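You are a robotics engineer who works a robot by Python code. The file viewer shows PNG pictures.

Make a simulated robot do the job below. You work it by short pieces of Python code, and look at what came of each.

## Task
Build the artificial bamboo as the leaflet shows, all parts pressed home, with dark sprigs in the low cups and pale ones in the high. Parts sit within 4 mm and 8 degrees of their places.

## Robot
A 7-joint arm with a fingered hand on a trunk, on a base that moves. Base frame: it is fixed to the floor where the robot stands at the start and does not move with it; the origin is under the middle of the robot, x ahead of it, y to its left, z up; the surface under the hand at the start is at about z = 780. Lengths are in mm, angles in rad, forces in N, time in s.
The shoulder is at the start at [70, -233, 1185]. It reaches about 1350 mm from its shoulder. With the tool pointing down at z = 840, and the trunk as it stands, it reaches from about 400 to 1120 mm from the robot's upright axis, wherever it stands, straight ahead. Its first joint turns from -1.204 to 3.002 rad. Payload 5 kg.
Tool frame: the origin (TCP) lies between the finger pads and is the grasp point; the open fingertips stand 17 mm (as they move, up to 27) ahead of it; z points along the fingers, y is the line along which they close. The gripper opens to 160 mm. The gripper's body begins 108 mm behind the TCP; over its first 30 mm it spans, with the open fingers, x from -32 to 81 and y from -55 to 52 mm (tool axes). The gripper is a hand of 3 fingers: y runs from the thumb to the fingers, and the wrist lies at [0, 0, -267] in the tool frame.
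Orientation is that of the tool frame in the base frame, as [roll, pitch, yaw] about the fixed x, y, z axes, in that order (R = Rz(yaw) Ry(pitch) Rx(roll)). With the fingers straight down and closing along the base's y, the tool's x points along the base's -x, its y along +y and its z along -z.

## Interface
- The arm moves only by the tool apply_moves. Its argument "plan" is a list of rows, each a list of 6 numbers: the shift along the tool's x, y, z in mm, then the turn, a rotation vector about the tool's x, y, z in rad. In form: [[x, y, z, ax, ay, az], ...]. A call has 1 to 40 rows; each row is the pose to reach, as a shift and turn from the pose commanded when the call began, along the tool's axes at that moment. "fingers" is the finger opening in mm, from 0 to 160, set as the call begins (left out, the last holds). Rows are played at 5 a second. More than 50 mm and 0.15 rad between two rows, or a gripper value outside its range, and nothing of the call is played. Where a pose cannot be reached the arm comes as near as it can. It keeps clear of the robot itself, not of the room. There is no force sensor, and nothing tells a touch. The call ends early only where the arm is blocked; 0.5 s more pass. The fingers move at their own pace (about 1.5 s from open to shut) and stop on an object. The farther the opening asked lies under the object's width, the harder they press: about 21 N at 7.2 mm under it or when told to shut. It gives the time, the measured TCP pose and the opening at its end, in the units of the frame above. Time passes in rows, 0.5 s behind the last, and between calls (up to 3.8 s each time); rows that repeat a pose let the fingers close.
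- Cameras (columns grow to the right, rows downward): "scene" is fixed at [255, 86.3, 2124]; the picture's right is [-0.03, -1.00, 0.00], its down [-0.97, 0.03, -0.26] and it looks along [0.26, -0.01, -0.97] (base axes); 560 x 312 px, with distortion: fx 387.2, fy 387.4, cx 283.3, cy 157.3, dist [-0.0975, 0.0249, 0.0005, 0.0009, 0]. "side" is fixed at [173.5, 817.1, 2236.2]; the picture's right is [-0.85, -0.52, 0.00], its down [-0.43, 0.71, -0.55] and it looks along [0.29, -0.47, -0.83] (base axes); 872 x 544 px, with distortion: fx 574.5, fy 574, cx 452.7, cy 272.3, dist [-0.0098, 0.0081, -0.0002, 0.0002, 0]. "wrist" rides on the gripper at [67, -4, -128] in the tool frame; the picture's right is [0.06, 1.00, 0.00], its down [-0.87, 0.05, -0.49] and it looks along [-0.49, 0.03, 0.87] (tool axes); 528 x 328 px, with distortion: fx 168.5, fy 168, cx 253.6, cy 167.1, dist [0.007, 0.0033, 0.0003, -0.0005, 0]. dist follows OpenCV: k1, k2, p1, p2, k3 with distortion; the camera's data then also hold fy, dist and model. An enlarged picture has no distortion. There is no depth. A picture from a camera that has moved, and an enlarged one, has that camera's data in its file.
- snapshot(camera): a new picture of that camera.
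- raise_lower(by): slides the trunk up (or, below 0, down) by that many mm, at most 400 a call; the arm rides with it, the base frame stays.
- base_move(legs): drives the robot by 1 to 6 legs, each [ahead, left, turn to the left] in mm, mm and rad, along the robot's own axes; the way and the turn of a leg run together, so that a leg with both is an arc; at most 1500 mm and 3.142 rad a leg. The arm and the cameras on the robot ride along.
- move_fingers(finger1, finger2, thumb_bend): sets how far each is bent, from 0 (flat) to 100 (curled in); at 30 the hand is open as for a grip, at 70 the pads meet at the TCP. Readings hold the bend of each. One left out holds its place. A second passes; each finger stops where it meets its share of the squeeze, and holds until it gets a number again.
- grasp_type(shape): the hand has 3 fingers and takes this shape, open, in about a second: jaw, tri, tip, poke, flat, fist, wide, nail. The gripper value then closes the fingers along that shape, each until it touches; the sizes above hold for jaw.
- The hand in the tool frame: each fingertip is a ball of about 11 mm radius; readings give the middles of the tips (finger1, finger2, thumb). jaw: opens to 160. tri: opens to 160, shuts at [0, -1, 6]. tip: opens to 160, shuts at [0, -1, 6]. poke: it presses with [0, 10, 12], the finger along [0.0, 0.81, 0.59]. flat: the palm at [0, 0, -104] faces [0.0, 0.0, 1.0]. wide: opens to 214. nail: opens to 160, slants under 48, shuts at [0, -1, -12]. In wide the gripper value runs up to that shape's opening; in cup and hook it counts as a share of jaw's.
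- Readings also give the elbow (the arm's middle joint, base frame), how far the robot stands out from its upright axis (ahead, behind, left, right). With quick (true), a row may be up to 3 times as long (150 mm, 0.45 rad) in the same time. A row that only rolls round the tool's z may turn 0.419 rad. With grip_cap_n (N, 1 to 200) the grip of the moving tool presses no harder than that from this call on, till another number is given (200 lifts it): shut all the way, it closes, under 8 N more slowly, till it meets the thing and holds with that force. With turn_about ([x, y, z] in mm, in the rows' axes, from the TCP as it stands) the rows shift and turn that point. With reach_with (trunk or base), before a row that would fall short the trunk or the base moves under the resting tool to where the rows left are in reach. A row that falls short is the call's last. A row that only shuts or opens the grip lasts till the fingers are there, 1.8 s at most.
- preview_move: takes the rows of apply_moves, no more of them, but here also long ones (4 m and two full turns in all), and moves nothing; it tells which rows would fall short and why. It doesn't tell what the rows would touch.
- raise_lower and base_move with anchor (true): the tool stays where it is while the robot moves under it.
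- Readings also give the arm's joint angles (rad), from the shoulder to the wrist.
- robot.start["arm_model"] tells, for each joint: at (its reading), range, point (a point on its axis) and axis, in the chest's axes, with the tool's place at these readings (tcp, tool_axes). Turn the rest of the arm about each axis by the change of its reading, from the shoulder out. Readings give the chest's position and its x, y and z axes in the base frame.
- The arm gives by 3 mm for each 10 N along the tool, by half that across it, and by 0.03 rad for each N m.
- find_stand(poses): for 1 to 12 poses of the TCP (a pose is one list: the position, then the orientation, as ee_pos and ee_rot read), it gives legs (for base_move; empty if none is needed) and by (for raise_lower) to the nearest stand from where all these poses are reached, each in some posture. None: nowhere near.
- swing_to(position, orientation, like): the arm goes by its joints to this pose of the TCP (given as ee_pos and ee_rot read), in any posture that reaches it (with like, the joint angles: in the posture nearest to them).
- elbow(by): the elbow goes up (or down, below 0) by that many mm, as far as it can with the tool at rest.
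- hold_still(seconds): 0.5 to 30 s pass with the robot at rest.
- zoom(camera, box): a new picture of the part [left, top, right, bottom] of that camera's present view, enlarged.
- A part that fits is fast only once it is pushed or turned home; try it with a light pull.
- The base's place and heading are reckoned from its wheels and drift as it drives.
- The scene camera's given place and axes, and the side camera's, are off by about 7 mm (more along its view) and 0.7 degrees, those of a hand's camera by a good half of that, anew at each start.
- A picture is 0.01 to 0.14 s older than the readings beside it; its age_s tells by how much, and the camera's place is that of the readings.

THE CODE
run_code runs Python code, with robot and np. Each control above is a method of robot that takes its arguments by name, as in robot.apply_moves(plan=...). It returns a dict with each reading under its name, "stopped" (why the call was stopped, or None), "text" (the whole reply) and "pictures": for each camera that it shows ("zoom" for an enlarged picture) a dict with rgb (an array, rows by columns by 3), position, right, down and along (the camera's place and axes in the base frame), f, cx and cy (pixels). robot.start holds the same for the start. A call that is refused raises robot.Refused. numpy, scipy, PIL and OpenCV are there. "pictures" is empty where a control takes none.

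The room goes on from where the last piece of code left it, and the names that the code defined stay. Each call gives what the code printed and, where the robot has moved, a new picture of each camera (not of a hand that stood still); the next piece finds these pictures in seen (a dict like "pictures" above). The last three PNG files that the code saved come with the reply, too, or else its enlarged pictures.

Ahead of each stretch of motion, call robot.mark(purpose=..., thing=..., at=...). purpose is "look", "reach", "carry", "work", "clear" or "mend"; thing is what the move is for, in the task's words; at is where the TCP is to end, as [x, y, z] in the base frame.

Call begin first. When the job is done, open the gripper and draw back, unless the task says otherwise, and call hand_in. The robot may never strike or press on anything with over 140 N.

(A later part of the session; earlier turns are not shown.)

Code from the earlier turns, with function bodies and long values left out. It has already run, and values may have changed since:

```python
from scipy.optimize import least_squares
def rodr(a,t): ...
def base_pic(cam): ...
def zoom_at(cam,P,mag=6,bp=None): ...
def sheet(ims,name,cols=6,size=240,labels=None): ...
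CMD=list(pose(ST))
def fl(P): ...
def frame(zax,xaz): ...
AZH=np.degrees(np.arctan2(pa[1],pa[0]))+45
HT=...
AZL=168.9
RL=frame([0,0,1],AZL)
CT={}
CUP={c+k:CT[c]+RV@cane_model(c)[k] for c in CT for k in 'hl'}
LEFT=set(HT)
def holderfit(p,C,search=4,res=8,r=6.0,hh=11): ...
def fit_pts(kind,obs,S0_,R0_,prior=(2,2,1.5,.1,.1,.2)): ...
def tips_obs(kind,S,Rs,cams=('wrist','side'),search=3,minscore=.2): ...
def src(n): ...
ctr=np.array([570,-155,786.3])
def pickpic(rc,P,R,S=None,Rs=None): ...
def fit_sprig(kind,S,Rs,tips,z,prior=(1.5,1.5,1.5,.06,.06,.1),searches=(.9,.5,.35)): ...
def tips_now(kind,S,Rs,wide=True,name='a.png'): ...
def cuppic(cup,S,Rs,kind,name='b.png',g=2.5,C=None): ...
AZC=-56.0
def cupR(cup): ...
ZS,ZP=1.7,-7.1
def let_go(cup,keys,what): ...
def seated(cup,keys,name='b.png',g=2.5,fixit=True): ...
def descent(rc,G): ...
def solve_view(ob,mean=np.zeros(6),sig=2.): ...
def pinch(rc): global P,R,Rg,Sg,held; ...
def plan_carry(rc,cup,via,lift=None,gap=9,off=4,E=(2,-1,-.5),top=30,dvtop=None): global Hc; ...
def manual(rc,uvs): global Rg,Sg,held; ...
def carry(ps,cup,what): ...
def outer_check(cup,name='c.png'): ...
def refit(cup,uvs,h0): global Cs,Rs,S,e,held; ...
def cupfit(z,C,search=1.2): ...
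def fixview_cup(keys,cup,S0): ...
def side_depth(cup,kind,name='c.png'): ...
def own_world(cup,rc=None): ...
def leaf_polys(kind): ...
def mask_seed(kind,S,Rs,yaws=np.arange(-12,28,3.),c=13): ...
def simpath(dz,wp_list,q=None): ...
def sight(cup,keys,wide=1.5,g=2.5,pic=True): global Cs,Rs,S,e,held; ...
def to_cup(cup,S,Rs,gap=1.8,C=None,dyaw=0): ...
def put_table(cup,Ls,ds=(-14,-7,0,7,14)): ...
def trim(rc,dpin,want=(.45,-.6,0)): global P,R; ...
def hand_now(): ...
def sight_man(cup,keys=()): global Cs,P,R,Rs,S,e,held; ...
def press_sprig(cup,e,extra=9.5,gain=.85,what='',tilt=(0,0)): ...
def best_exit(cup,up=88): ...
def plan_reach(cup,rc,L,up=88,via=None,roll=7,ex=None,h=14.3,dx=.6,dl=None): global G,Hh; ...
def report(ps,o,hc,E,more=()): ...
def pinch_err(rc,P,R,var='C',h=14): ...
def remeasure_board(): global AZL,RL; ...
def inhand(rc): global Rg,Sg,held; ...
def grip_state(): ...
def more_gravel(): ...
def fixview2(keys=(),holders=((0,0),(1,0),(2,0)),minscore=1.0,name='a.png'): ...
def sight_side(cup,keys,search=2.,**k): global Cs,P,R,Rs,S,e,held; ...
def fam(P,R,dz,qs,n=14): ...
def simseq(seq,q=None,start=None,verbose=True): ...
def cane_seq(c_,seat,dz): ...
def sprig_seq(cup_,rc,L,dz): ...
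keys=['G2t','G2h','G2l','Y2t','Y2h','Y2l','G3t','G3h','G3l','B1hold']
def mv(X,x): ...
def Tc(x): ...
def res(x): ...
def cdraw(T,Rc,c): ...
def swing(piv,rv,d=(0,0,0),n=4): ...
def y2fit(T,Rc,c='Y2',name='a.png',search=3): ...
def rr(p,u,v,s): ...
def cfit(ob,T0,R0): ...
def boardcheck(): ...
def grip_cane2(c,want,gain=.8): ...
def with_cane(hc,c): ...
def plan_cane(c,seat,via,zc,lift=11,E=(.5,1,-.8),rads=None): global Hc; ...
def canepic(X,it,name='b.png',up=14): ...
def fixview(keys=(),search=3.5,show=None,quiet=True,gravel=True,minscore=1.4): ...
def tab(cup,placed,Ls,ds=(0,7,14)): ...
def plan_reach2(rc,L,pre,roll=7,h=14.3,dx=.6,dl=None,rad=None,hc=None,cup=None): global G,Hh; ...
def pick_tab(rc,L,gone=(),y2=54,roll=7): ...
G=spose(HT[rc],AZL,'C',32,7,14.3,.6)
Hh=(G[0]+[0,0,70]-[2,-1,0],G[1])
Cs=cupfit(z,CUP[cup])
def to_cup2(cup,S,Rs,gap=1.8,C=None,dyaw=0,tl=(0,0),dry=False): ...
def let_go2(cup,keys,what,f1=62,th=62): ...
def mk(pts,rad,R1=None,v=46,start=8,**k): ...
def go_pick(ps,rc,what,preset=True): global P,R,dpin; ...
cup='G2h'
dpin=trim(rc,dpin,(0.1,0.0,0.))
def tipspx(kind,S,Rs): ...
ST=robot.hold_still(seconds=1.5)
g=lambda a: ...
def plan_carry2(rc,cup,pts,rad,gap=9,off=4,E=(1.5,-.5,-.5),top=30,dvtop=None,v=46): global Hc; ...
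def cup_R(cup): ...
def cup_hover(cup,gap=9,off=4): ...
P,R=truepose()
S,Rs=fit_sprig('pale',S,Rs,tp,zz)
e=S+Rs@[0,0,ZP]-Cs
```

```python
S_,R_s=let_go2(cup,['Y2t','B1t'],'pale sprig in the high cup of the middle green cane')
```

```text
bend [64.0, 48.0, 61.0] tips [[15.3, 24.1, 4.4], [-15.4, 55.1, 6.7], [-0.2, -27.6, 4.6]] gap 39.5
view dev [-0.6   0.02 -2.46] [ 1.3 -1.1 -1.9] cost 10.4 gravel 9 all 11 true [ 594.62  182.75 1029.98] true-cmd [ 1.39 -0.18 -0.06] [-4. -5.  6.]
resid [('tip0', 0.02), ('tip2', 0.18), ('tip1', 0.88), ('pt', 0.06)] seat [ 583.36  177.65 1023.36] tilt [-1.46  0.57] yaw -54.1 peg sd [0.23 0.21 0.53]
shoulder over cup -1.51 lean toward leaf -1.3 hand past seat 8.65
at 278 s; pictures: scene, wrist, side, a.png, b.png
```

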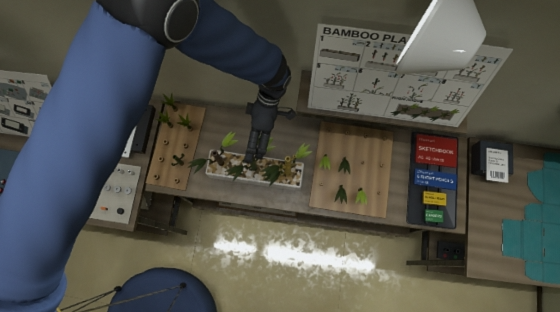

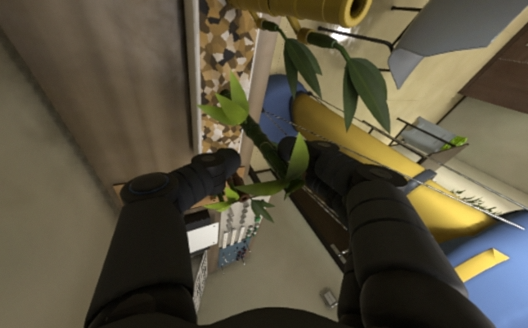

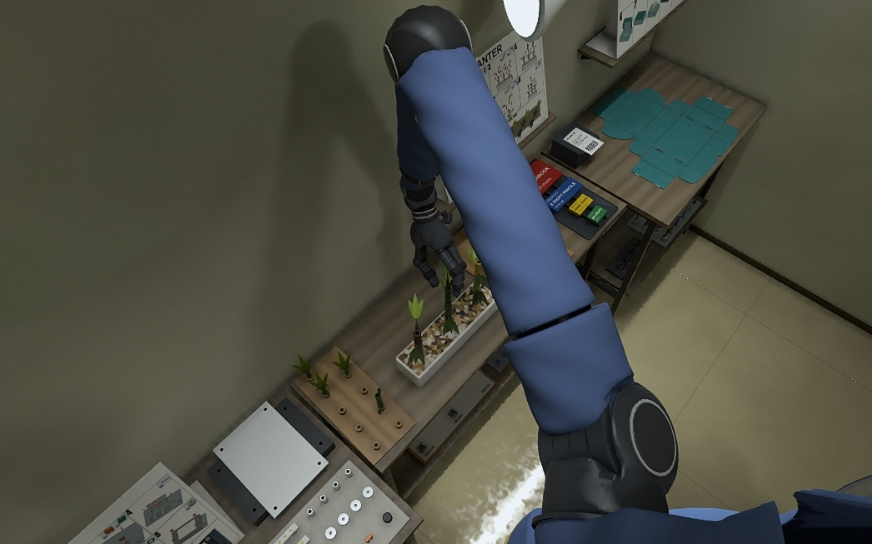

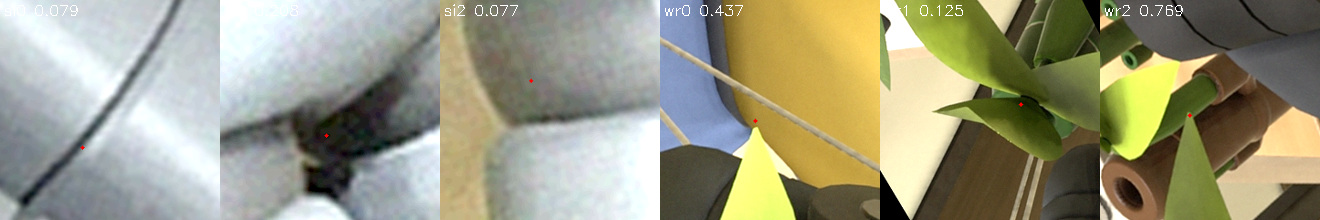

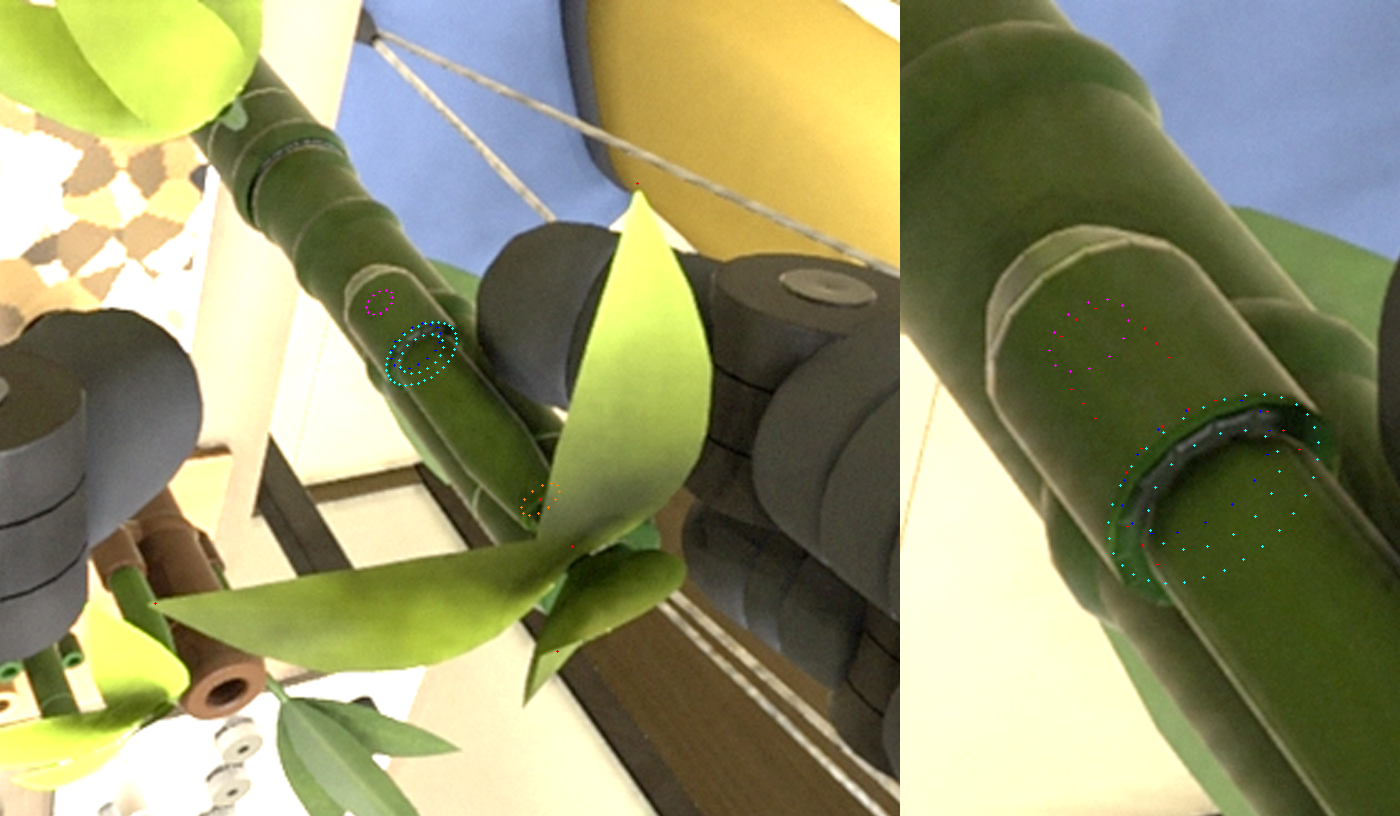

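```python
S_,R_s=CUP[cup]-[0,0,ZS],cupR(cup); ax=[((0,0,-2),(CUP[cup],np.array([0,0,1.])),.2)]
ob2,im2,lb2=tips_obs('pale',S_,R_s,('wrist',),2.5,.2); ob2=[o for o in ob2 if o[0]!='tip1']
fit_pts('pale',ob2+ax,S_,R_s,prior=(.3,.3,.3,.1,.1,.2))
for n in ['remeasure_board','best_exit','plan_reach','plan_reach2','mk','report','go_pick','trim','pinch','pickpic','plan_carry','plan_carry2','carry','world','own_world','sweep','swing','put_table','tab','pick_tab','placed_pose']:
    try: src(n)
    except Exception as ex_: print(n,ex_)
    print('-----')
```

```text
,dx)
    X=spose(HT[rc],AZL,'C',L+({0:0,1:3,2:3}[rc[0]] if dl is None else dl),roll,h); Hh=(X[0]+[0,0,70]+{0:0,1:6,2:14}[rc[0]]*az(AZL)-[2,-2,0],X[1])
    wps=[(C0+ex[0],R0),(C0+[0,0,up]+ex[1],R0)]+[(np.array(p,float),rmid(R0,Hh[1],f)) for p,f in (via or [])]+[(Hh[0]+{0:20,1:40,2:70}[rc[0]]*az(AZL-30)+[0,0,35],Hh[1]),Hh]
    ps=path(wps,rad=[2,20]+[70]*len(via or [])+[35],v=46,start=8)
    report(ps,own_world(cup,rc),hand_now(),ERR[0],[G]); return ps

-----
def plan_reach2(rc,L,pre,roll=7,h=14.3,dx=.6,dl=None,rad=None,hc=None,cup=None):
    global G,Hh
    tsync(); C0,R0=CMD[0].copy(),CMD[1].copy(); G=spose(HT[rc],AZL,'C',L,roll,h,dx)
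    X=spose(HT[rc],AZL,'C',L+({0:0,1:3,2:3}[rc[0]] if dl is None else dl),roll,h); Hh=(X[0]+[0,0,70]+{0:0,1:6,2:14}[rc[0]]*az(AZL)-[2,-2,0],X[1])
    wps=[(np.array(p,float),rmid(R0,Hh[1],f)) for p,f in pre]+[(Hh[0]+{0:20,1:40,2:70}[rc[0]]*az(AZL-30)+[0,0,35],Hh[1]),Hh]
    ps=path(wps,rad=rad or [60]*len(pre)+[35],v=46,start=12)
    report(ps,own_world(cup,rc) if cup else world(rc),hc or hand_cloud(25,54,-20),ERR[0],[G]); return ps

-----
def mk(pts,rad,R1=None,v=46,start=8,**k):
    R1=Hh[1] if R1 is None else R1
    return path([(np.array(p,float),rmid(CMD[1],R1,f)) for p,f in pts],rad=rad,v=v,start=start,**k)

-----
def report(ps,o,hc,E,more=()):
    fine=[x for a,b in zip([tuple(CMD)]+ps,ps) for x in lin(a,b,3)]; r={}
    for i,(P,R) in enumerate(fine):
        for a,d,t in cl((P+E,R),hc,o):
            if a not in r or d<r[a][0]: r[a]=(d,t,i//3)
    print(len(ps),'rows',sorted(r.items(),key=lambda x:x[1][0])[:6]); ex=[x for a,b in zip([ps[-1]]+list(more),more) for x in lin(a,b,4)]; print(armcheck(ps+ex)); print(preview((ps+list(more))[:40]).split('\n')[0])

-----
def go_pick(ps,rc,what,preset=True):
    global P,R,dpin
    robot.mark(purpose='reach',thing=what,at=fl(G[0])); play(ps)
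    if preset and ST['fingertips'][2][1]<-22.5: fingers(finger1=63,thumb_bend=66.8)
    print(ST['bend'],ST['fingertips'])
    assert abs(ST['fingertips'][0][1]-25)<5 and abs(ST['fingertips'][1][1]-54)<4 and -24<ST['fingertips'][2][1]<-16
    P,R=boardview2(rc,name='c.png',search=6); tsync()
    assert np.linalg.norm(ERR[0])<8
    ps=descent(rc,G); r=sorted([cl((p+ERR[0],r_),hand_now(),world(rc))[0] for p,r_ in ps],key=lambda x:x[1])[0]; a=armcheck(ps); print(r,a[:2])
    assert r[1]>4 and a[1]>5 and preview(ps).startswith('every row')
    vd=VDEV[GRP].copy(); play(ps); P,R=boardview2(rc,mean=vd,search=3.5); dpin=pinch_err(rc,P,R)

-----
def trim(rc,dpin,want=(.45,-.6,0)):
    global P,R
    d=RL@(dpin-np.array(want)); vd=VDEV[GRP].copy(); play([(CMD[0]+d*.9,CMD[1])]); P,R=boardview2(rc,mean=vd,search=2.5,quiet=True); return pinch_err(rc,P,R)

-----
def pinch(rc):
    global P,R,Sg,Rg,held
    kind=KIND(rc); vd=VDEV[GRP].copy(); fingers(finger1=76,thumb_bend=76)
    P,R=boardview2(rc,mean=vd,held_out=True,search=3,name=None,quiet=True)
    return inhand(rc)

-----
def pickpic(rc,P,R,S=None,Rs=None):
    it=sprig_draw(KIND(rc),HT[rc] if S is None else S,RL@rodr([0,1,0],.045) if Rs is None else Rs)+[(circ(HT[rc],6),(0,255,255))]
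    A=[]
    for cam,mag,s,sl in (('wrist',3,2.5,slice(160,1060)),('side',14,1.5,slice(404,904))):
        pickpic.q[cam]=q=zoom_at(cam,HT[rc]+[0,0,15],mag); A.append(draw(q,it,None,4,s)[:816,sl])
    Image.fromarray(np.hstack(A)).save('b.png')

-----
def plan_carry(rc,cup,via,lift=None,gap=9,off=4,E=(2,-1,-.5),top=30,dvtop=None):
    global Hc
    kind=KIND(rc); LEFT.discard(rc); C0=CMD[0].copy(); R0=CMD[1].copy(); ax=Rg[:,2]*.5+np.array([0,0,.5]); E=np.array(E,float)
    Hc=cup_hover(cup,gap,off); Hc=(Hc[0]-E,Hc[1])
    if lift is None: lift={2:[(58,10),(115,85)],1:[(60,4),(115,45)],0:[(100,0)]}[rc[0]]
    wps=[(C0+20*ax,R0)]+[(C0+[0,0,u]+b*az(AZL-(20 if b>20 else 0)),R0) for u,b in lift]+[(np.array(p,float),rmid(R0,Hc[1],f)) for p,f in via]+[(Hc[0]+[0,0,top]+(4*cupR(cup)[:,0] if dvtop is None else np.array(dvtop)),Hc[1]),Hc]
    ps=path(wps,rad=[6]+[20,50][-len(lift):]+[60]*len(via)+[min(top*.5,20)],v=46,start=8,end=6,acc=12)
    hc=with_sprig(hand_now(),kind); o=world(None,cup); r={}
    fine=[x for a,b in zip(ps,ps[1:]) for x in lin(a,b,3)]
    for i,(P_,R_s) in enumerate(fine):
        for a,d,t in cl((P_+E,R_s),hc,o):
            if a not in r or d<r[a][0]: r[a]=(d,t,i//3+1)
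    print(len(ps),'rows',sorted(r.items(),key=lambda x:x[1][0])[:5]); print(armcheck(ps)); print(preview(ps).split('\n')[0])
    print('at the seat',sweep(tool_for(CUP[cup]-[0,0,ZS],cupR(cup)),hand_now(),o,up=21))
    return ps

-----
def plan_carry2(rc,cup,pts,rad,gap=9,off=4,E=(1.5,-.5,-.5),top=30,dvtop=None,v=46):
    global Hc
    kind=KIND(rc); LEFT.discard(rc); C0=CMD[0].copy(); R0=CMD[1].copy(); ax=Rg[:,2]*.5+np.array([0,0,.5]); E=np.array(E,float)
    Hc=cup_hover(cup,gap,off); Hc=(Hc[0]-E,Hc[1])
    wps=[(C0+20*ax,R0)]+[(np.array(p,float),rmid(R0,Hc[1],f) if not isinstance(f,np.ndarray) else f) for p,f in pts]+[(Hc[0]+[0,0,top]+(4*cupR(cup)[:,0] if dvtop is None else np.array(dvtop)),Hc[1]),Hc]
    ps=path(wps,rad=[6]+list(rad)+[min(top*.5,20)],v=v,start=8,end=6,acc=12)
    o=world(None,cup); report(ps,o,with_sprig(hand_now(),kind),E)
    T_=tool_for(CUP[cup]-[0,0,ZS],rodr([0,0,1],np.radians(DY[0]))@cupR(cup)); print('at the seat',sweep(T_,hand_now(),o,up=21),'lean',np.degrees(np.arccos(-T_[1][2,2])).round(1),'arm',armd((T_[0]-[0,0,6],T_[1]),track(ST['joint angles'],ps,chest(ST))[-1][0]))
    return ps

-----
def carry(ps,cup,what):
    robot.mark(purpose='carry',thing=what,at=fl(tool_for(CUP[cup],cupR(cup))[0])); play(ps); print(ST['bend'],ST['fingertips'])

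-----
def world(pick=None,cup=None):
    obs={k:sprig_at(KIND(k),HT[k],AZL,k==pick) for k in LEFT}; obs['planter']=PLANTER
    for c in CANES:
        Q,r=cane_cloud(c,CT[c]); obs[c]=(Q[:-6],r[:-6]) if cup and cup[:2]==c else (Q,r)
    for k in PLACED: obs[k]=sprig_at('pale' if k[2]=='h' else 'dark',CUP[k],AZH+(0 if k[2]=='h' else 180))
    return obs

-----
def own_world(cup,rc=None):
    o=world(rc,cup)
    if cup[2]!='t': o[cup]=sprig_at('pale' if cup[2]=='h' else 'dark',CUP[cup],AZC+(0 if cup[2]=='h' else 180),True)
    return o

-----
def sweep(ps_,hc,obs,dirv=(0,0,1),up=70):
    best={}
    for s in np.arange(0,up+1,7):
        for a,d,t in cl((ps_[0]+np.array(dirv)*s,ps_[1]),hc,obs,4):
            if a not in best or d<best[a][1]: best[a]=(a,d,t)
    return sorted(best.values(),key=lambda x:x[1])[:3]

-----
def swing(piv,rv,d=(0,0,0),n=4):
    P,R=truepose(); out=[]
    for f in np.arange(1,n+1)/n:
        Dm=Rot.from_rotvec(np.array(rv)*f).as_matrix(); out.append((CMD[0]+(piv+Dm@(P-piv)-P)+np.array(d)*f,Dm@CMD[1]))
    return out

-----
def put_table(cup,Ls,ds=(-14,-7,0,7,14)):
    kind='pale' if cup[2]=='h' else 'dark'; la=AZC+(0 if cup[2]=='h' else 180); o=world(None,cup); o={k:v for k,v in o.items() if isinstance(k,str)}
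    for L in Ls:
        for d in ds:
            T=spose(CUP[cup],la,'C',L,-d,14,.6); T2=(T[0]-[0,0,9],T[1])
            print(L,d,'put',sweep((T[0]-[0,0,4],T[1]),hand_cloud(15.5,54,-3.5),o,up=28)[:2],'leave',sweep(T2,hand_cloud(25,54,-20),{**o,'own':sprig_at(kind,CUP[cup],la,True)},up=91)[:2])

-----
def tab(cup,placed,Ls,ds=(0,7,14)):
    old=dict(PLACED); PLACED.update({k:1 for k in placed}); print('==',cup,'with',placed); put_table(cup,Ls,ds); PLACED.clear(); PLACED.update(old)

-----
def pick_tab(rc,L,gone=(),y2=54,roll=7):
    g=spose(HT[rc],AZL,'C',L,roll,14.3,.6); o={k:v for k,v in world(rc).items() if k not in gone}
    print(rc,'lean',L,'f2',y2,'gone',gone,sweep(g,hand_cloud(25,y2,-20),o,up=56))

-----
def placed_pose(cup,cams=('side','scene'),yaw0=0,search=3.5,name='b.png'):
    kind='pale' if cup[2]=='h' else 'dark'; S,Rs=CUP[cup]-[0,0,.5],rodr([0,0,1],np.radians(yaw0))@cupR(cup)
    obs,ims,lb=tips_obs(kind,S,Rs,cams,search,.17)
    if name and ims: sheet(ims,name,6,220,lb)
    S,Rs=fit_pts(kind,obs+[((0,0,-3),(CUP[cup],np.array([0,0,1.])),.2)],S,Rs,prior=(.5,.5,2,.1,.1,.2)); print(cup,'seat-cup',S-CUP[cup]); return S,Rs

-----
at 278 s; pictures: 3722_zoom.png, 3723_zoom.png, 3724_zoom.png
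```

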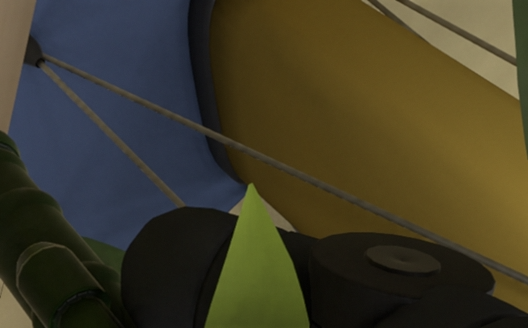

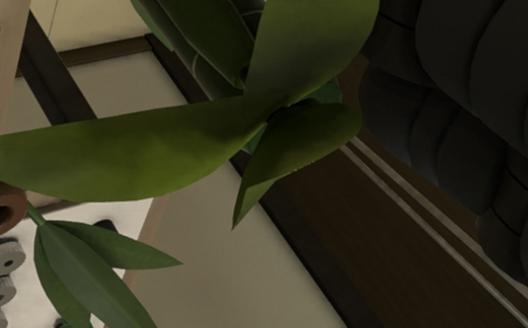

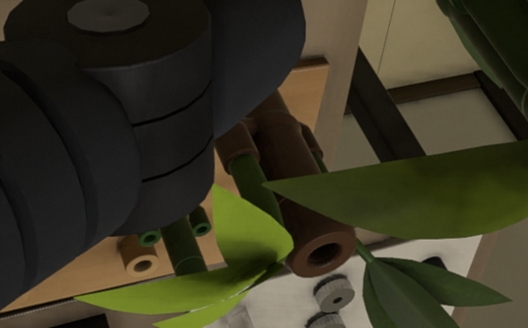

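```python
fit_pts('pale',ob2+ax,S_,R_s,prior=(.3,.3,.3,.1,.1,.2))
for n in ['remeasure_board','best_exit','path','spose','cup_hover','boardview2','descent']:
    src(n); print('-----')
print(AZL,AZC,AZH,{k:HT[k].round(1) for k in LEFT},{k:v.round(1) for k,v in CUP.items()},{k:v.round(1) for k,v in CT.items()})
```

```text
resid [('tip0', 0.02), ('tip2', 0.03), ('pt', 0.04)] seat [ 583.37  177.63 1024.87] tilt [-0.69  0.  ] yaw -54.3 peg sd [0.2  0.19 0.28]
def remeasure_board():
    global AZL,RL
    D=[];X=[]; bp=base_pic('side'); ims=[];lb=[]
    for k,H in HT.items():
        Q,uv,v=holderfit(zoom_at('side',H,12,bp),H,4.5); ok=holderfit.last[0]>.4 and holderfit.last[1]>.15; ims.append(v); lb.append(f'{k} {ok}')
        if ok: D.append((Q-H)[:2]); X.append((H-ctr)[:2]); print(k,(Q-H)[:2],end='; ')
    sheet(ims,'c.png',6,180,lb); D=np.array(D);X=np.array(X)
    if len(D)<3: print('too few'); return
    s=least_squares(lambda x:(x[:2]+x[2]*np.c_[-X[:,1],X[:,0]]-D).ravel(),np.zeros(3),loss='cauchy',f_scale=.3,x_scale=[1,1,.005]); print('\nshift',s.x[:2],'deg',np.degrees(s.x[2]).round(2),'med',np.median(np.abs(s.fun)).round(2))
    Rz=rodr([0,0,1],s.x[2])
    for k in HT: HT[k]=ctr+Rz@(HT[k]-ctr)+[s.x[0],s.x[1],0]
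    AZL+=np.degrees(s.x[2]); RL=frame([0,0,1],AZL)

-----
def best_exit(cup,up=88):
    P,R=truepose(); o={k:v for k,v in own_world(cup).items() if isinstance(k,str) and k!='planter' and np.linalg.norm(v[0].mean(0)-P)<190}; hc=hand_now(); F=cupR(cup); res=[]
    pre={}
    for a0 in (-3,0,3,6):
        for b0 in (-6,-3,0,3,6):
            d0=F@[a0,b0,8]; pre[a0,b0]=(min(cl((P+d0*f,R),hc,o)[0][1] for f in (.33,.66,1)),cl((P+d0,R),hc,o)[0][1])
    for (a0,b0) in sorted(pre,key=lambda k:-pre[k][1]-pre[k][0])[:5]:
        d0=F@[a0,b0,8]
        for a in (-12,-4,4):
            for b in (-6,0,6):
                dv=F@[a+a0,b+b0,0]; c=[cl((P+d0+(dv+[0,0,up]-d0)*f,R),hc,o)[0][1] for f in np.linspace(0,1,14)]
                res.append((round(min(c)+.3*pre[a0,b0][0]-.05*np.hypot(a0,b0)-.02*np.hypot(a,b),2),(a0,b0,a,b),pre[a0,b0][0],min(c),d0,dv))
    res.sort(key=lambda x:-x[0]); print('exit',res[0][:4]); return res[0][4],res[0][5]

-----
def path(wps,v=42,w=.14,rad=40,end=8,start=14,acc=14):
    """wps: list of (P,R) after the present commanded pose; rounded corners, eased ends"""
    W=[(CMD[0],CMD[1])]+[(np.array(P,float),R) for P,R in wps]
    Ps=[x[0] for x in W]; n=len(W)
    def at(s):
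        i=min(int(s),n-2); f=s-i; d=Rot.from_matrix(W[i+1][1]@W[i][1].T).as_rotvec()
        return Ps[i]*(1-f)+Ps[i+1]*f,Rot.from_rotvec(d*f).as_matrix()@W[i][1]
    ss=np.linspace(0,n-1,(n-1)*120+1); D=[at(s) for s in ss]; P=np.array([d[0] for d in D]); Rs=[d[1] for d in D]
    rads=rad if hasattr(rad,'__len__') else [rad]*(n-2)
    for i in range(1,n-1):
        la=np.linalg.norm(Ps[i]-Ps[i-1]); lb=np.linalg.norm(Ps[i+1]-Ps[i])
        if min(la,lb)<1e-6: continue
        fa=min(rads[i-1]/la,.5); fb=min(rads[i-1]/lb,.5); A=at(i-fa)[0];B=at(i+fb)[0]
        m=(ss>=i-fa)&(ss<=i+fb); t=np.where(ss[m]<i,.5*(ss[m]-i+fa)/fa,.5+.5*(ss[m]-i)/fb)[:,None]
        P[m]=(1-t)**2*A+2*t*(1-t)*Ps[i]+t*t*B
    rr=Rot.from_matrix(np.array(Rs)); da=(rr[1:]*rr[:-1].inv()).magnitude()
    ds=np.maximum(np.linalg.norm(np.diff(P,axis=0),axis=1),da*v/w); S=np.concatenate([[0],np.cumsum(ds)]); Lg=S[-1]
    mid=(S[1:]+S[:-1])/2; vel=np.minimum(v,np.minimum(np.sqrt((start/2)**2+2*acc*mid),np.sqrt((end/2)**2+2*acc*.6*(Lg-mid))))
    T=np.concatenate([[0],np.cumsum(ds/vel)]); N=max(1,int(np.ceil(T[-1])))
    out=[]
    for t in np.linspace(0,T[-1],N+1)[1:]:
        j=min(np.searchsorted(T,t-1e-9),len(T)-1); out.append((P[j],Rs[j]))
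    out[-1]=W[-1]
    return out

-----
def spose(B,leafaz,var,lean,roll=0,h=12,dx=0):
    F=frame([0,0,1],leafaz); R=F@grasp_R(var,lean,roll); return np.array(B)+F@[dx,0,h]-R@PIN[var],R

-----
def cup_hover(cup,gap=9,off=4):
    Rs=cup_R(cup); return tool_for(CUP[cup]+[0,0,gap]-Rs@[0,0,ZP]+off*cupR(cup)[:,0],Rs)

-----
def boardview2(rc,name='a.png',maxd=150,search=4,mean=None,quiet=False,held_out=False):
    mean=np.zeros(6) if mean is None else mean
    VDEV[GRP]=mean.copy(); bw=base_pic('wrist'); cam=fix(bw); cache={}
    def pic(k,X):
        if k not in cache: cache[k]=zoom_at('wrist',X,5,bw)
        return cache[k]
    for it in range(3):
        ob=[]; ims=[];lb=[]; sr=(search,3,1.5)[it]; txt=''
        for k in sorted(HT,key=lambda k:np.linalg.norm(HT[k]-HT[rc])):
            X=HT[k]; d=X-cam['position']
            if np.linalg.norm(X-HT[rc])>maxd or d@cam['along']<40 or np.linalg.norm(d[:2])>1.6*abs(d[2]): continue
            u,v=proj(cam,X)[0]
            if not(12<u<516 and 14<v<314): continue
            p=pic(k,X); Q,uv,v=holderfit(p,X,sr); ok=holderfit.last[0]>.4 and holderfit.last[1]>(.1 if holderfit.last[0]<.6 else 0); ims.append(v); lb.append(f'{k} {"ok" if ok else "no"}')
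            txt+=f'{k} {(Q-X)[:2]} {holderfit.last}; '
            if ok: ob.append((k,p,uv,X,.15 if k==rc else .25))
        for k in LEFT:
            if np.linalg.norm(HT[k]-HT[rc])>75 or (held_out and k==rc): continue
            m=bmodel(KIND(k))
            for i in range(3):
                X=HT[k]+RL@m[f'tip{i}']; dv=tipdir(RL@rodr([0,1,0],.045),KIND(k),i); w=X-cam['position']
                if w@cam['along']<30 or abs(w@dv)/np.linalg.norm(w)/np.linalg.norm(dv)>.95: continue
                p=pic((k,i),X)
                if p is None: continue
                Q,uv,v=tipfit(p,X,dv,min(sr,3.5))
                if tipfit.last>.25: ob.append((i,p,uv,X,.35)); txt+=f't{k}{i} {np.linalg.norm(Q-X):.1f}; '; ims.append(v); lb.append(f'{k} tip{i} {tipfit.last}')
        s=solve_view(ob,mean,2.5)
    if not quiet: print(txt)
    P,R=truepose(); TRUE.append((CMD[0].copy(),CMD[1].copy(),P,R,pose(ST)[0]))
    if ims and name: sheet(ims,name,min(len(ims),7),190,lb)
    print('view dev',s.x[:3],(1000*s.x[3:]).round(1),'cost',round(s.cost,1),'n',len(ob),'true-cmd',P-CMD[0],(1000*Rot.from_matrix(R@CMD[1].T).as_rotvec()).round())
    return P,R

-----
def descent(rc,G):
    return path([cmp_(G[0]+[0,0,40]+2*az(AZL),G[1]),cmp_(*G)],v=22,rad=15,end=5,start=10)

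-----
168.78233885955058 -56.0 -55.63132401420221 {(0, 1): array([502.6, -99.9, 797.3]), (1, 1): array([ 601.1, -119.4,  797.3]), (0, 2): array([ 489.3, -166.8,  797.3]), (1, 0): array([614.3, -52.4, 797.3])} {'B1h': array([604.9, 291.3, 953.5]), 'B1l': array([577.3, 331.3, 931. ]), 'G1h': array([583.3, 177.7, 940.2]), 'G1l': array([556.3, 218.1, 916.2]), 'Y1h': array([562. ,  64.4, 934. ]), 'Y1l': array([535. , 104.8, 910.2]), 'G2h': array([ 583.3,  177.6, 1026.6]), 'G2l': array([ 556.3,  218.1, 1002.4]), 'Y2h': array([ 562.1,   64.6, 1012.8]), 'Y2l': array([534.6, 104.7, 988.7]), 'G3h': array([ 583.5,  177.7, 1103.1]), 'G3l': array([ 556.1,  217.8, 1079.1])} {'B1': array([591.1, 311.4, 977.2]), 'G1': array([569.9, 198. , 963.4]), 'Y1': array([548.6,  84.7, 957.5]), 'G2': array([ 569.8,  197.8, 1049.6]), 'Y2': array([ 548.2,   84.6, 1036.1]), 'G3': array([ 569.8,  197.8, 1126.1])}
at 278 s; pictures: none, as the robot has not moved
```

```python
remeasure_board()
print({k:HT[k].round(1) for k in LEFT})
ex=best_exit('G2h')
for L in (28,32): pick_tab((1,1),L)
put_table('G2l',(28,32),(-7,0,7))
print(CMD[0],ST['joint angles'])
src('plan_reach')
```

```text
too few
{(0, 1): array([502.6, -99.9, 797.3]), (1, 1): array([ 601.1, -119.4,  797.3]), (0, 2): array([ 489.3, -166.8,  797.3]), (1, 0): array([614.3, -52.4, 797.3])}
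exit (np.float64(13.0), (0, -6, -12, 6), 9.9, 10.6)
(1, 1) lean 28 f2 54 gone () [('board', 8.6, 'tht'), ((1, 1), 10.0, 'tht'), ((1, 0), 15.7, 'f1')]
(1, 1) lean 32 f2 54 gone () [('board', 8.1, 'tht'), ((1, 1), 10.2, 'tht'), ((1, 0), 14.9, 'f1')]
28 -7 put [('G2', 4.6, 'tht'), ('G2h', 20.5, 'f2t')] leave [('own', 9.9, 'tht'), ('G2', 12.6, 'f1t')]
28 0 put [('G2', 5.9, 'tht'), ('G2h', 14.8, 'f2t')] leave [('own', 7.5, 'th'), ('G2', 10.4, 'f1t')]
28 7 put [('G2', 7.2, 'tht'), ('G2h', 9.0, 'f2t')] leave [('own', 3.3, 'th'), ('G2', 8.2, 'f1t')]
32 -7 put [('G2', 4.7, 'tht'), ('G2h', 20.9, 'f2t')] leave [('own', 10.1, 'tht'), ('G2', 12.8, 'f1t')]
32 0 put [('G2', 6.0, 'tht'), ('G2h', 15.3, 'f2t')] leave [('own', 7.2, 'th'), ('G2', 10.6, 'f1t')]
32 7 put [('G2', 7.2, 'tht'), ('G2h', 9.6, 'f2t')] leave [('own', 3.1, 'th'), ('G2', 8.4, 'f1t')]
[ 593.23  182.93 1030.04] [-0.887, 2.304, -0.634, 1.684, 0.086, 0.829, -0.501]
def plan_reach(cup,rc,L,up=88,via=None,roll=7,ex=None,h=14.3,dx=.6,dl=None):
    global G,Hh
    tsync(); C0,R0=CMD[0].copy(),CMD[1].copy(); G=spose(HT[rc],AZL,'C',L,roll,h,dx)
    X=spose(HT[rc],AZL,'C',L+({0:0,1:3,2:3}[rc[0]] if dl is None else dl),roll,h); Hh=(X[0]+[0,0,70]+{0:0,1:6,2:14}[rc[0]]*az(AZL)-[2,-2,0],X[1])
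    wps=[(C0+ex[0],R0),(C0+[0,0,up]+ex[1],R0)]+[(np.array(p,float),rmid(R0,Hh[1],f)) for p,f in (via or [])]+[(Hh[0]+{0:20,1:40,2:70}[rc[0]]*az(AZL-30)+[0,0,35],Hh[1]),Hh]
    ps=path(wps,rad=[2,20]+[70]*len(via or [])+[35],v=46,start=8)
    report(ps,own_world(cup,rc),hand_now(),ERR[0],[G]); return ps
at 278 s; pictures: c.png
```

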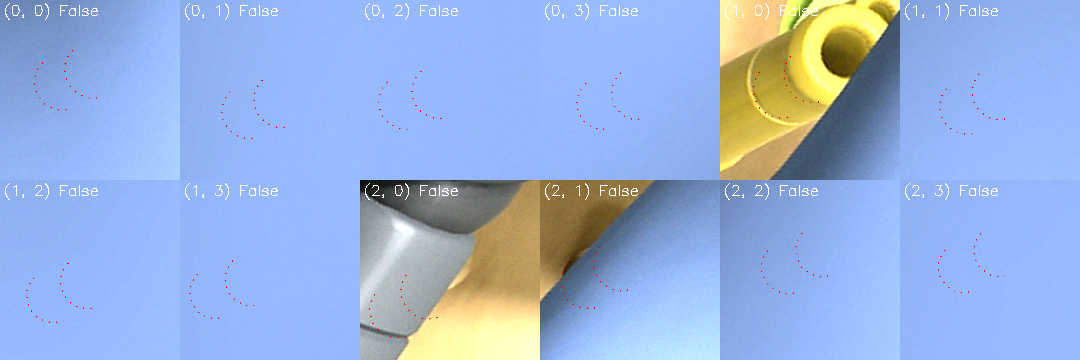

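```python
def remeasure_board2(cam='scene',apply=False):
    global AZL,RL
    D=[];X=[]; bp=base_pic(cam); ims=[];lb=[]
    for k,H in HT.items():
        Q,uv,v=holderfit(zoom_at(cam,H,12,bp),H,4.5); ok=holderfit.last[0]>.3 and holderfit.last[1]>.1; ims.append(v); lb.append(f'{k} {ok}')
        print(k,(Q-H)[:2],holderfit.last,end='; ')
        if ok: D.append((Q-H)[:2]); X.append((H-ctr)[:2])
    sheet(ims,'c.png',6,180,lb); D=np.array(D);X=np.array(X)
    if len(D)<3: print('too few'); return
    s=least_squares(lambda x:(x[:2]+x[2]*np.c_[-X[:,1],X[:,0]]-D).ravel(),np.zeros(3),loss='cauchy',f_scale=.3,x_scale=[1,1,.005]); print('\nshift',s.x[:2],'deg',np.degrees(s.x[2]).round(2),'med',np.median(np.abs(s.fun)).round(2))
    if apply:
        Rz=rodr([0,0,1],s.x[2])
        for k in HT: HT[k]=ctr+Rz@(HT[k]-ctr)+[s.x[0],s.x[1],0]
        AZL+=np.degrees(s.x[2]); RL=frame([0,0,1],AZL)
remeasure_board2()
```

```text
(0, 0) [2.2 1.4] (0.72, 0.64); (0, 1) [2.  1.3] (0.29, 0.22); (0, 2) [2.3 1.3] (0.44, 0.28); (0, 3) [2.4 1.5] (0.67, 0.67); (1, 0) [-3.4  1.1] (0.05, 0.1); (1, 1) [2.1 1.4] (0.17, 0.14); (1, 2) [2.4 1.7] (0.7, 0.62); (1, 3) [2.4 1.8] (0.63, 0.67); (2, 0) [2.2 1.8] (0.5, 0.4); (2, 1) [2.3 1.9] (0.5, 0.41); (2, 2) [2.4 2. ] (0.63, 0.44); (2, 3) [2.6 2.1] (0.63, 0.57); 
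shift [2.32 1.66] deg 0.11 med 0.06
at 278 s; pictures: c.png
```

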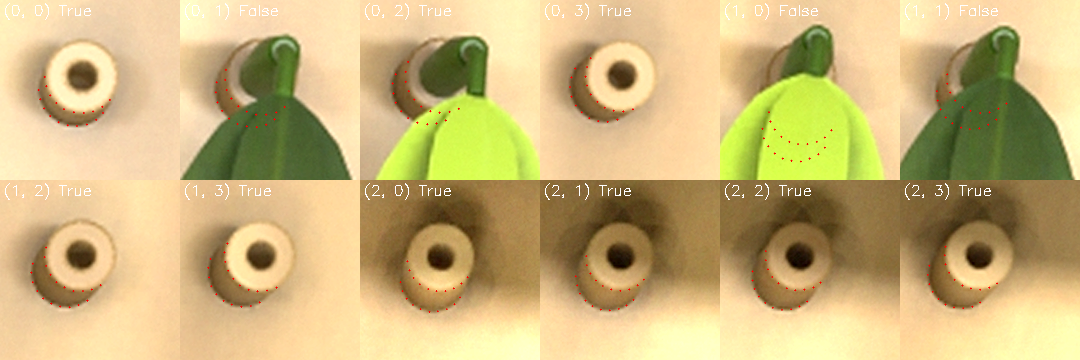

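```python
remeasure_board2(apply=True)
rc=(1,1)
ps=plan_reach('G2h',rc,31,up=88,via=[((545,70,1120),.3),((510,-70,1030),.8)],ex=ex,dl=2)
print(G[0],Hh[0]); print([p.round() for p,r in ps])
```

```text
(0, 0) [2.2 1.4] (0.72, 0.64); (0, 1) [1.9 1.3] (0.28, 0.21); (0, 2) [2.3 1.3] (0.44, 0.27); (0, 3) [2.4 1.5] (0.67, 0.68); (1, 0) [1.3 1.1] (0.05, 0.09); (1, 1) [1.4 1.5] (0.17, 0.13); (1, 2) [2.4 1.7] (0.7, 0.61); (1, 3) [2.4 1.8] (0.63, 0.67); (2, 0) [2.2 1.8] (0.5, 0.41); (2, 1) [2.3 1.9] (0.5, 0.4); (2, 2) [2.4 2. ] (0.63, 0.45); (2, 3) [2.6 2.1] (0.63, 0.56); 
shift [2.32 1.66] deg 0.11 med 0.06
23 rows [('G2h', (7.0, 'tht', 4)), ('G2', (9.7, 'f1t', 0)), ('shelf', (13.8, 'cam', 0)), ((1, 1), (25.2, 'tht', 21)), ('Y1h', (33.7, 'f2', 18)), ((1, 0), (46.5, 'f1t', 22))]
('arm clearance', 15, 4, 'q end', array([ 0.51,  1.58, -2.01,  1.24,  0.46,  0.15,  1.15]), 'marg', 0.2)
every row is in reach
[ 603.01 -125.74  817.24] [ 595.52 -122.69  887.27]
[array([ 588.,  180., 1039.]), array([ 588.,  184., 1063.]), array([ 587.,  190., 1099.]), array([ 581.,  175., 1118.]), array([ 572.,  150., 1119.]), array([ 563.,  124., 1119.]), array([ 555.,  100., 1117.]), array([ 548.,   75., 1112.]), array([ 542.,   55., 1105.]), array([ 537.,   38., 1097.]), array([ 532.,   20., 1088.]), array([ 528.,    2., 1076.]), array([ 524.,  -15., 1065.]), array([ 521.,  -31., 1053.]), array([ 520.,  -45., 1042.]), array([ 520.,  -57., 1029.]), array([ 526.,  -74., 1002.]), array([541., -85., 970.]), array([556., -92., 941.]), array([ 569., -101.,  919.]), array([ 582., -111.,  903.]), array([ 591., -119.,  892.]), array([ 596., -123.,  887.])]
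at 278 s; pictures: scene, wrist, side, c.png
```

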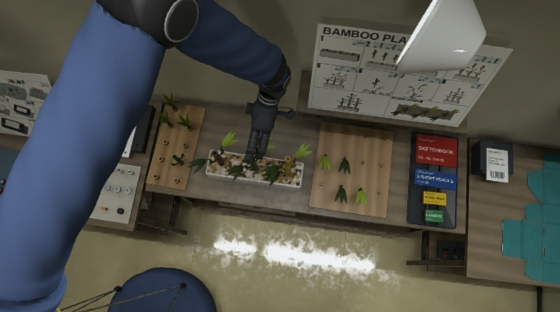

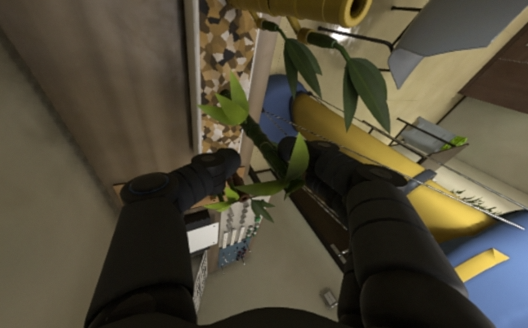

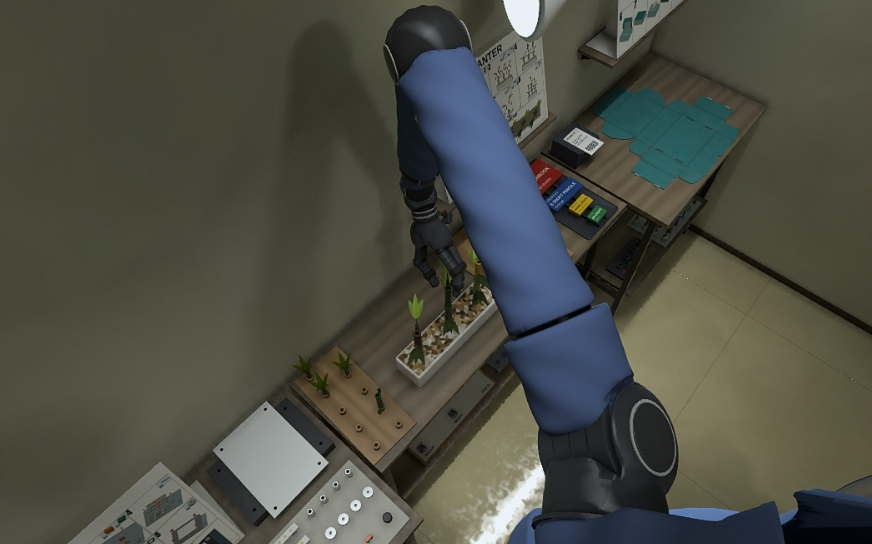

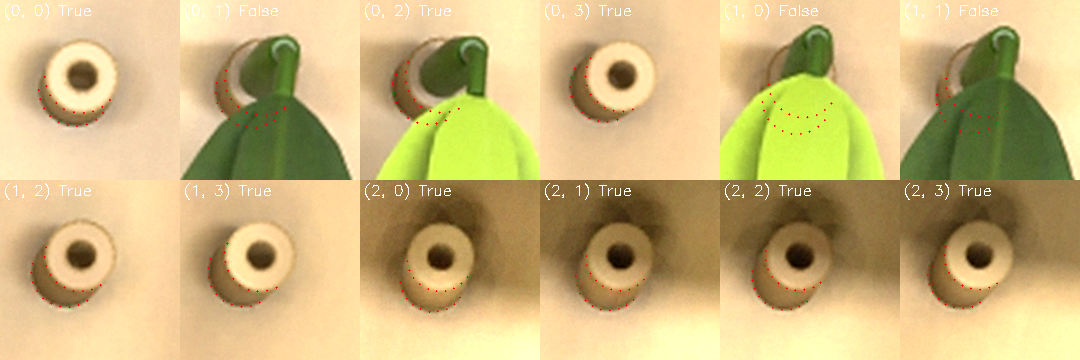

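```python
for via in ([((548,165,1122),.05),((520,50,1110),.4),((510,-70,1030),.8)],[((540,140,1125),.1),((510,-70,1040),.8)]):
    ps=plan_reach('G2h',rc,31,up=92,via=via,ex=ex,dl=2)
```

```text
23 rows [('G2', (9.7, 'f1t', 0)), ('G2h', (10.6, 'f1t', 1)), ('shelf', (13.8, 'cam', 0)), ((1, 1), (25.2, 'tht', 21)), ('Y1h', (33.7, 'f2', 18)), ((1, 0), (46.5, 'f1t', 22))]
('arm clearance', 30, 7, 'q end', array([ 0.5 ,  1.58, -2.01,  1.24,  0.46,  0.15,  1.15]), 'marg', 0.2)
every row is in reach
23 rows [('G2', (9.7, 'f1t', 0)), ('G2h', (10.5, 'f1t', 1)), ('shelf', (13.8, 'cam', 0)), ((1, 1), (25.2, 'tht', 21)), ('Y1h', (34.5, 'f2', 18)), ('Y2', (40.1, 'tht', 8))]
('arm clearance', 32, 7, 'q end', array([ 0.47,  1.58, -1.98,  1.24,  0.46,  0.15,  1.15]), 'marg', 0.2)
every row is in reach
at 278 s; pictures: scene, wrist, side
```

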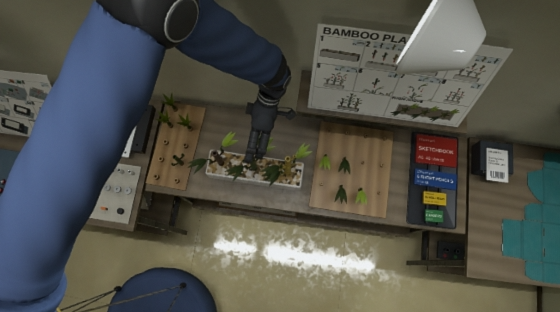

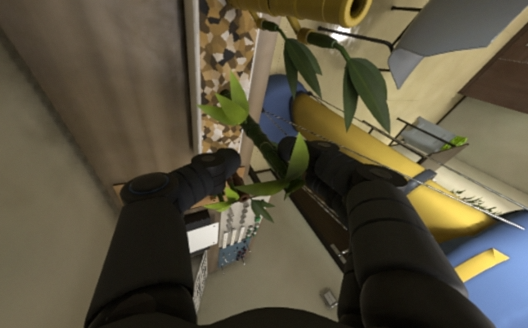

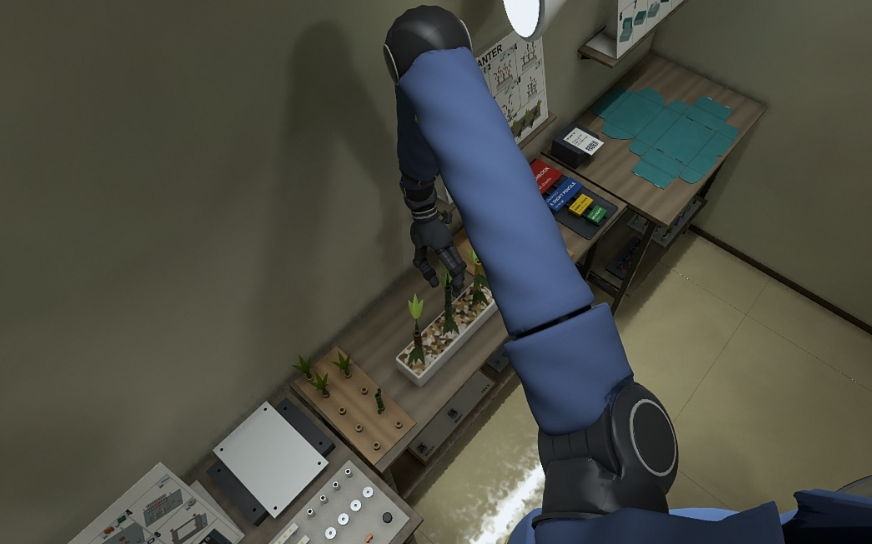

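```python
go_pick(ps,rc,'dark sprig'); print(dpin); pickpic(rc,P,R)
```

```text
t 282.5 rows 23 tcp [ 594.4 -121.1  888.4] err [-1.12  1.59  1.13] rot err(mrad) [ 4. -1.  4.] gap 41.8 q [ 0.48  1.73 -1.91  1.41  0.43  0.14  1.06] elb [ 288.   21. 1585.]
bend [63.0, 48.0, 65.0] tips [[15.6, 25.4, 5.9], [-15.4, 55.1, 6.7], [0.4, -20.3, 4.8]] gap 32.3
[63.0, 48.0, 65.0] [[15.6, 25.4, 5.9], [-15.4, 55.1, 6.7], [0.4, -20.3, 4.8]]
(1, 1) [0.1 1. ] (0.15, 0.06); (1, 0) [-0.3  0.3] (0.68, 0.39); (1, 2) [-0.1  0. ] (0.77, 0.55); (2, 1) [0.3 0. ] (0.71, 0.41); (2, 2) [ 0.9 -1.2] (0.16, 0.04); (2, 0) [0.1 0.2] (0.71, 0.42); (0, 2) [-0.2  0.2] (0.78, 0.27); (1, 3) [-0.1 -0.2] (0.79, 0.59); t(1, 1)0 0.5; t(1, 1)1 0.4; t(1, 1)2 0.7; t(1, 0)0 0.8; t(1, 0)2 0.8; 
view dev [-1.86  0.31  2.42] [-1.   0.8 -1.5] cost 13.6 n 11 true-cmd [ 1.02  0.75 -0.23] [-1.  1.  5.]
('board', 7.7, 'tht') ('arm clearance', 100)
t 284.8 rows 5 tcp [ 601.2 -125.2  817.2] err [-0.79  1.3  -0.28] rot err(mrad) [ 4. -3.  5.] gap 32.3 q [ 0.45  1.59 -1.94  1.26  0.46  0.14  1.13] elb [ 315.   29. 1515.]
(1, 1) [0.4 0.2] (0.64, 0.35); (1, 0) [0.  0.7] (0.67, 0.35); (1, 2) [ 0.6 -0.6] (0.78, -0.03); (0, 2) [-0.4 -0.3] (0.71, 0.32); t(1, 1)0 0.4; t(1, 1)2 0.1; t(1, 0)0 0.4; t(1, 0)1 1.3; t(1, 0)2 0.3; 
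view dev [-0.38 -0.45  1.84] [-3.5  3.2 -4. ] cost 22.3 n 8 true-cmd [ 2.09 -0.08 -0.95] [-0. -3.  9.]
stem from pinch point: along leaf, toward finger, up [1.43 0.61 0.41]
[ 1.43 -0.61  0.41]
at 285 s; pictures: scene, wrist, side, c.png, a.png, b.png
```

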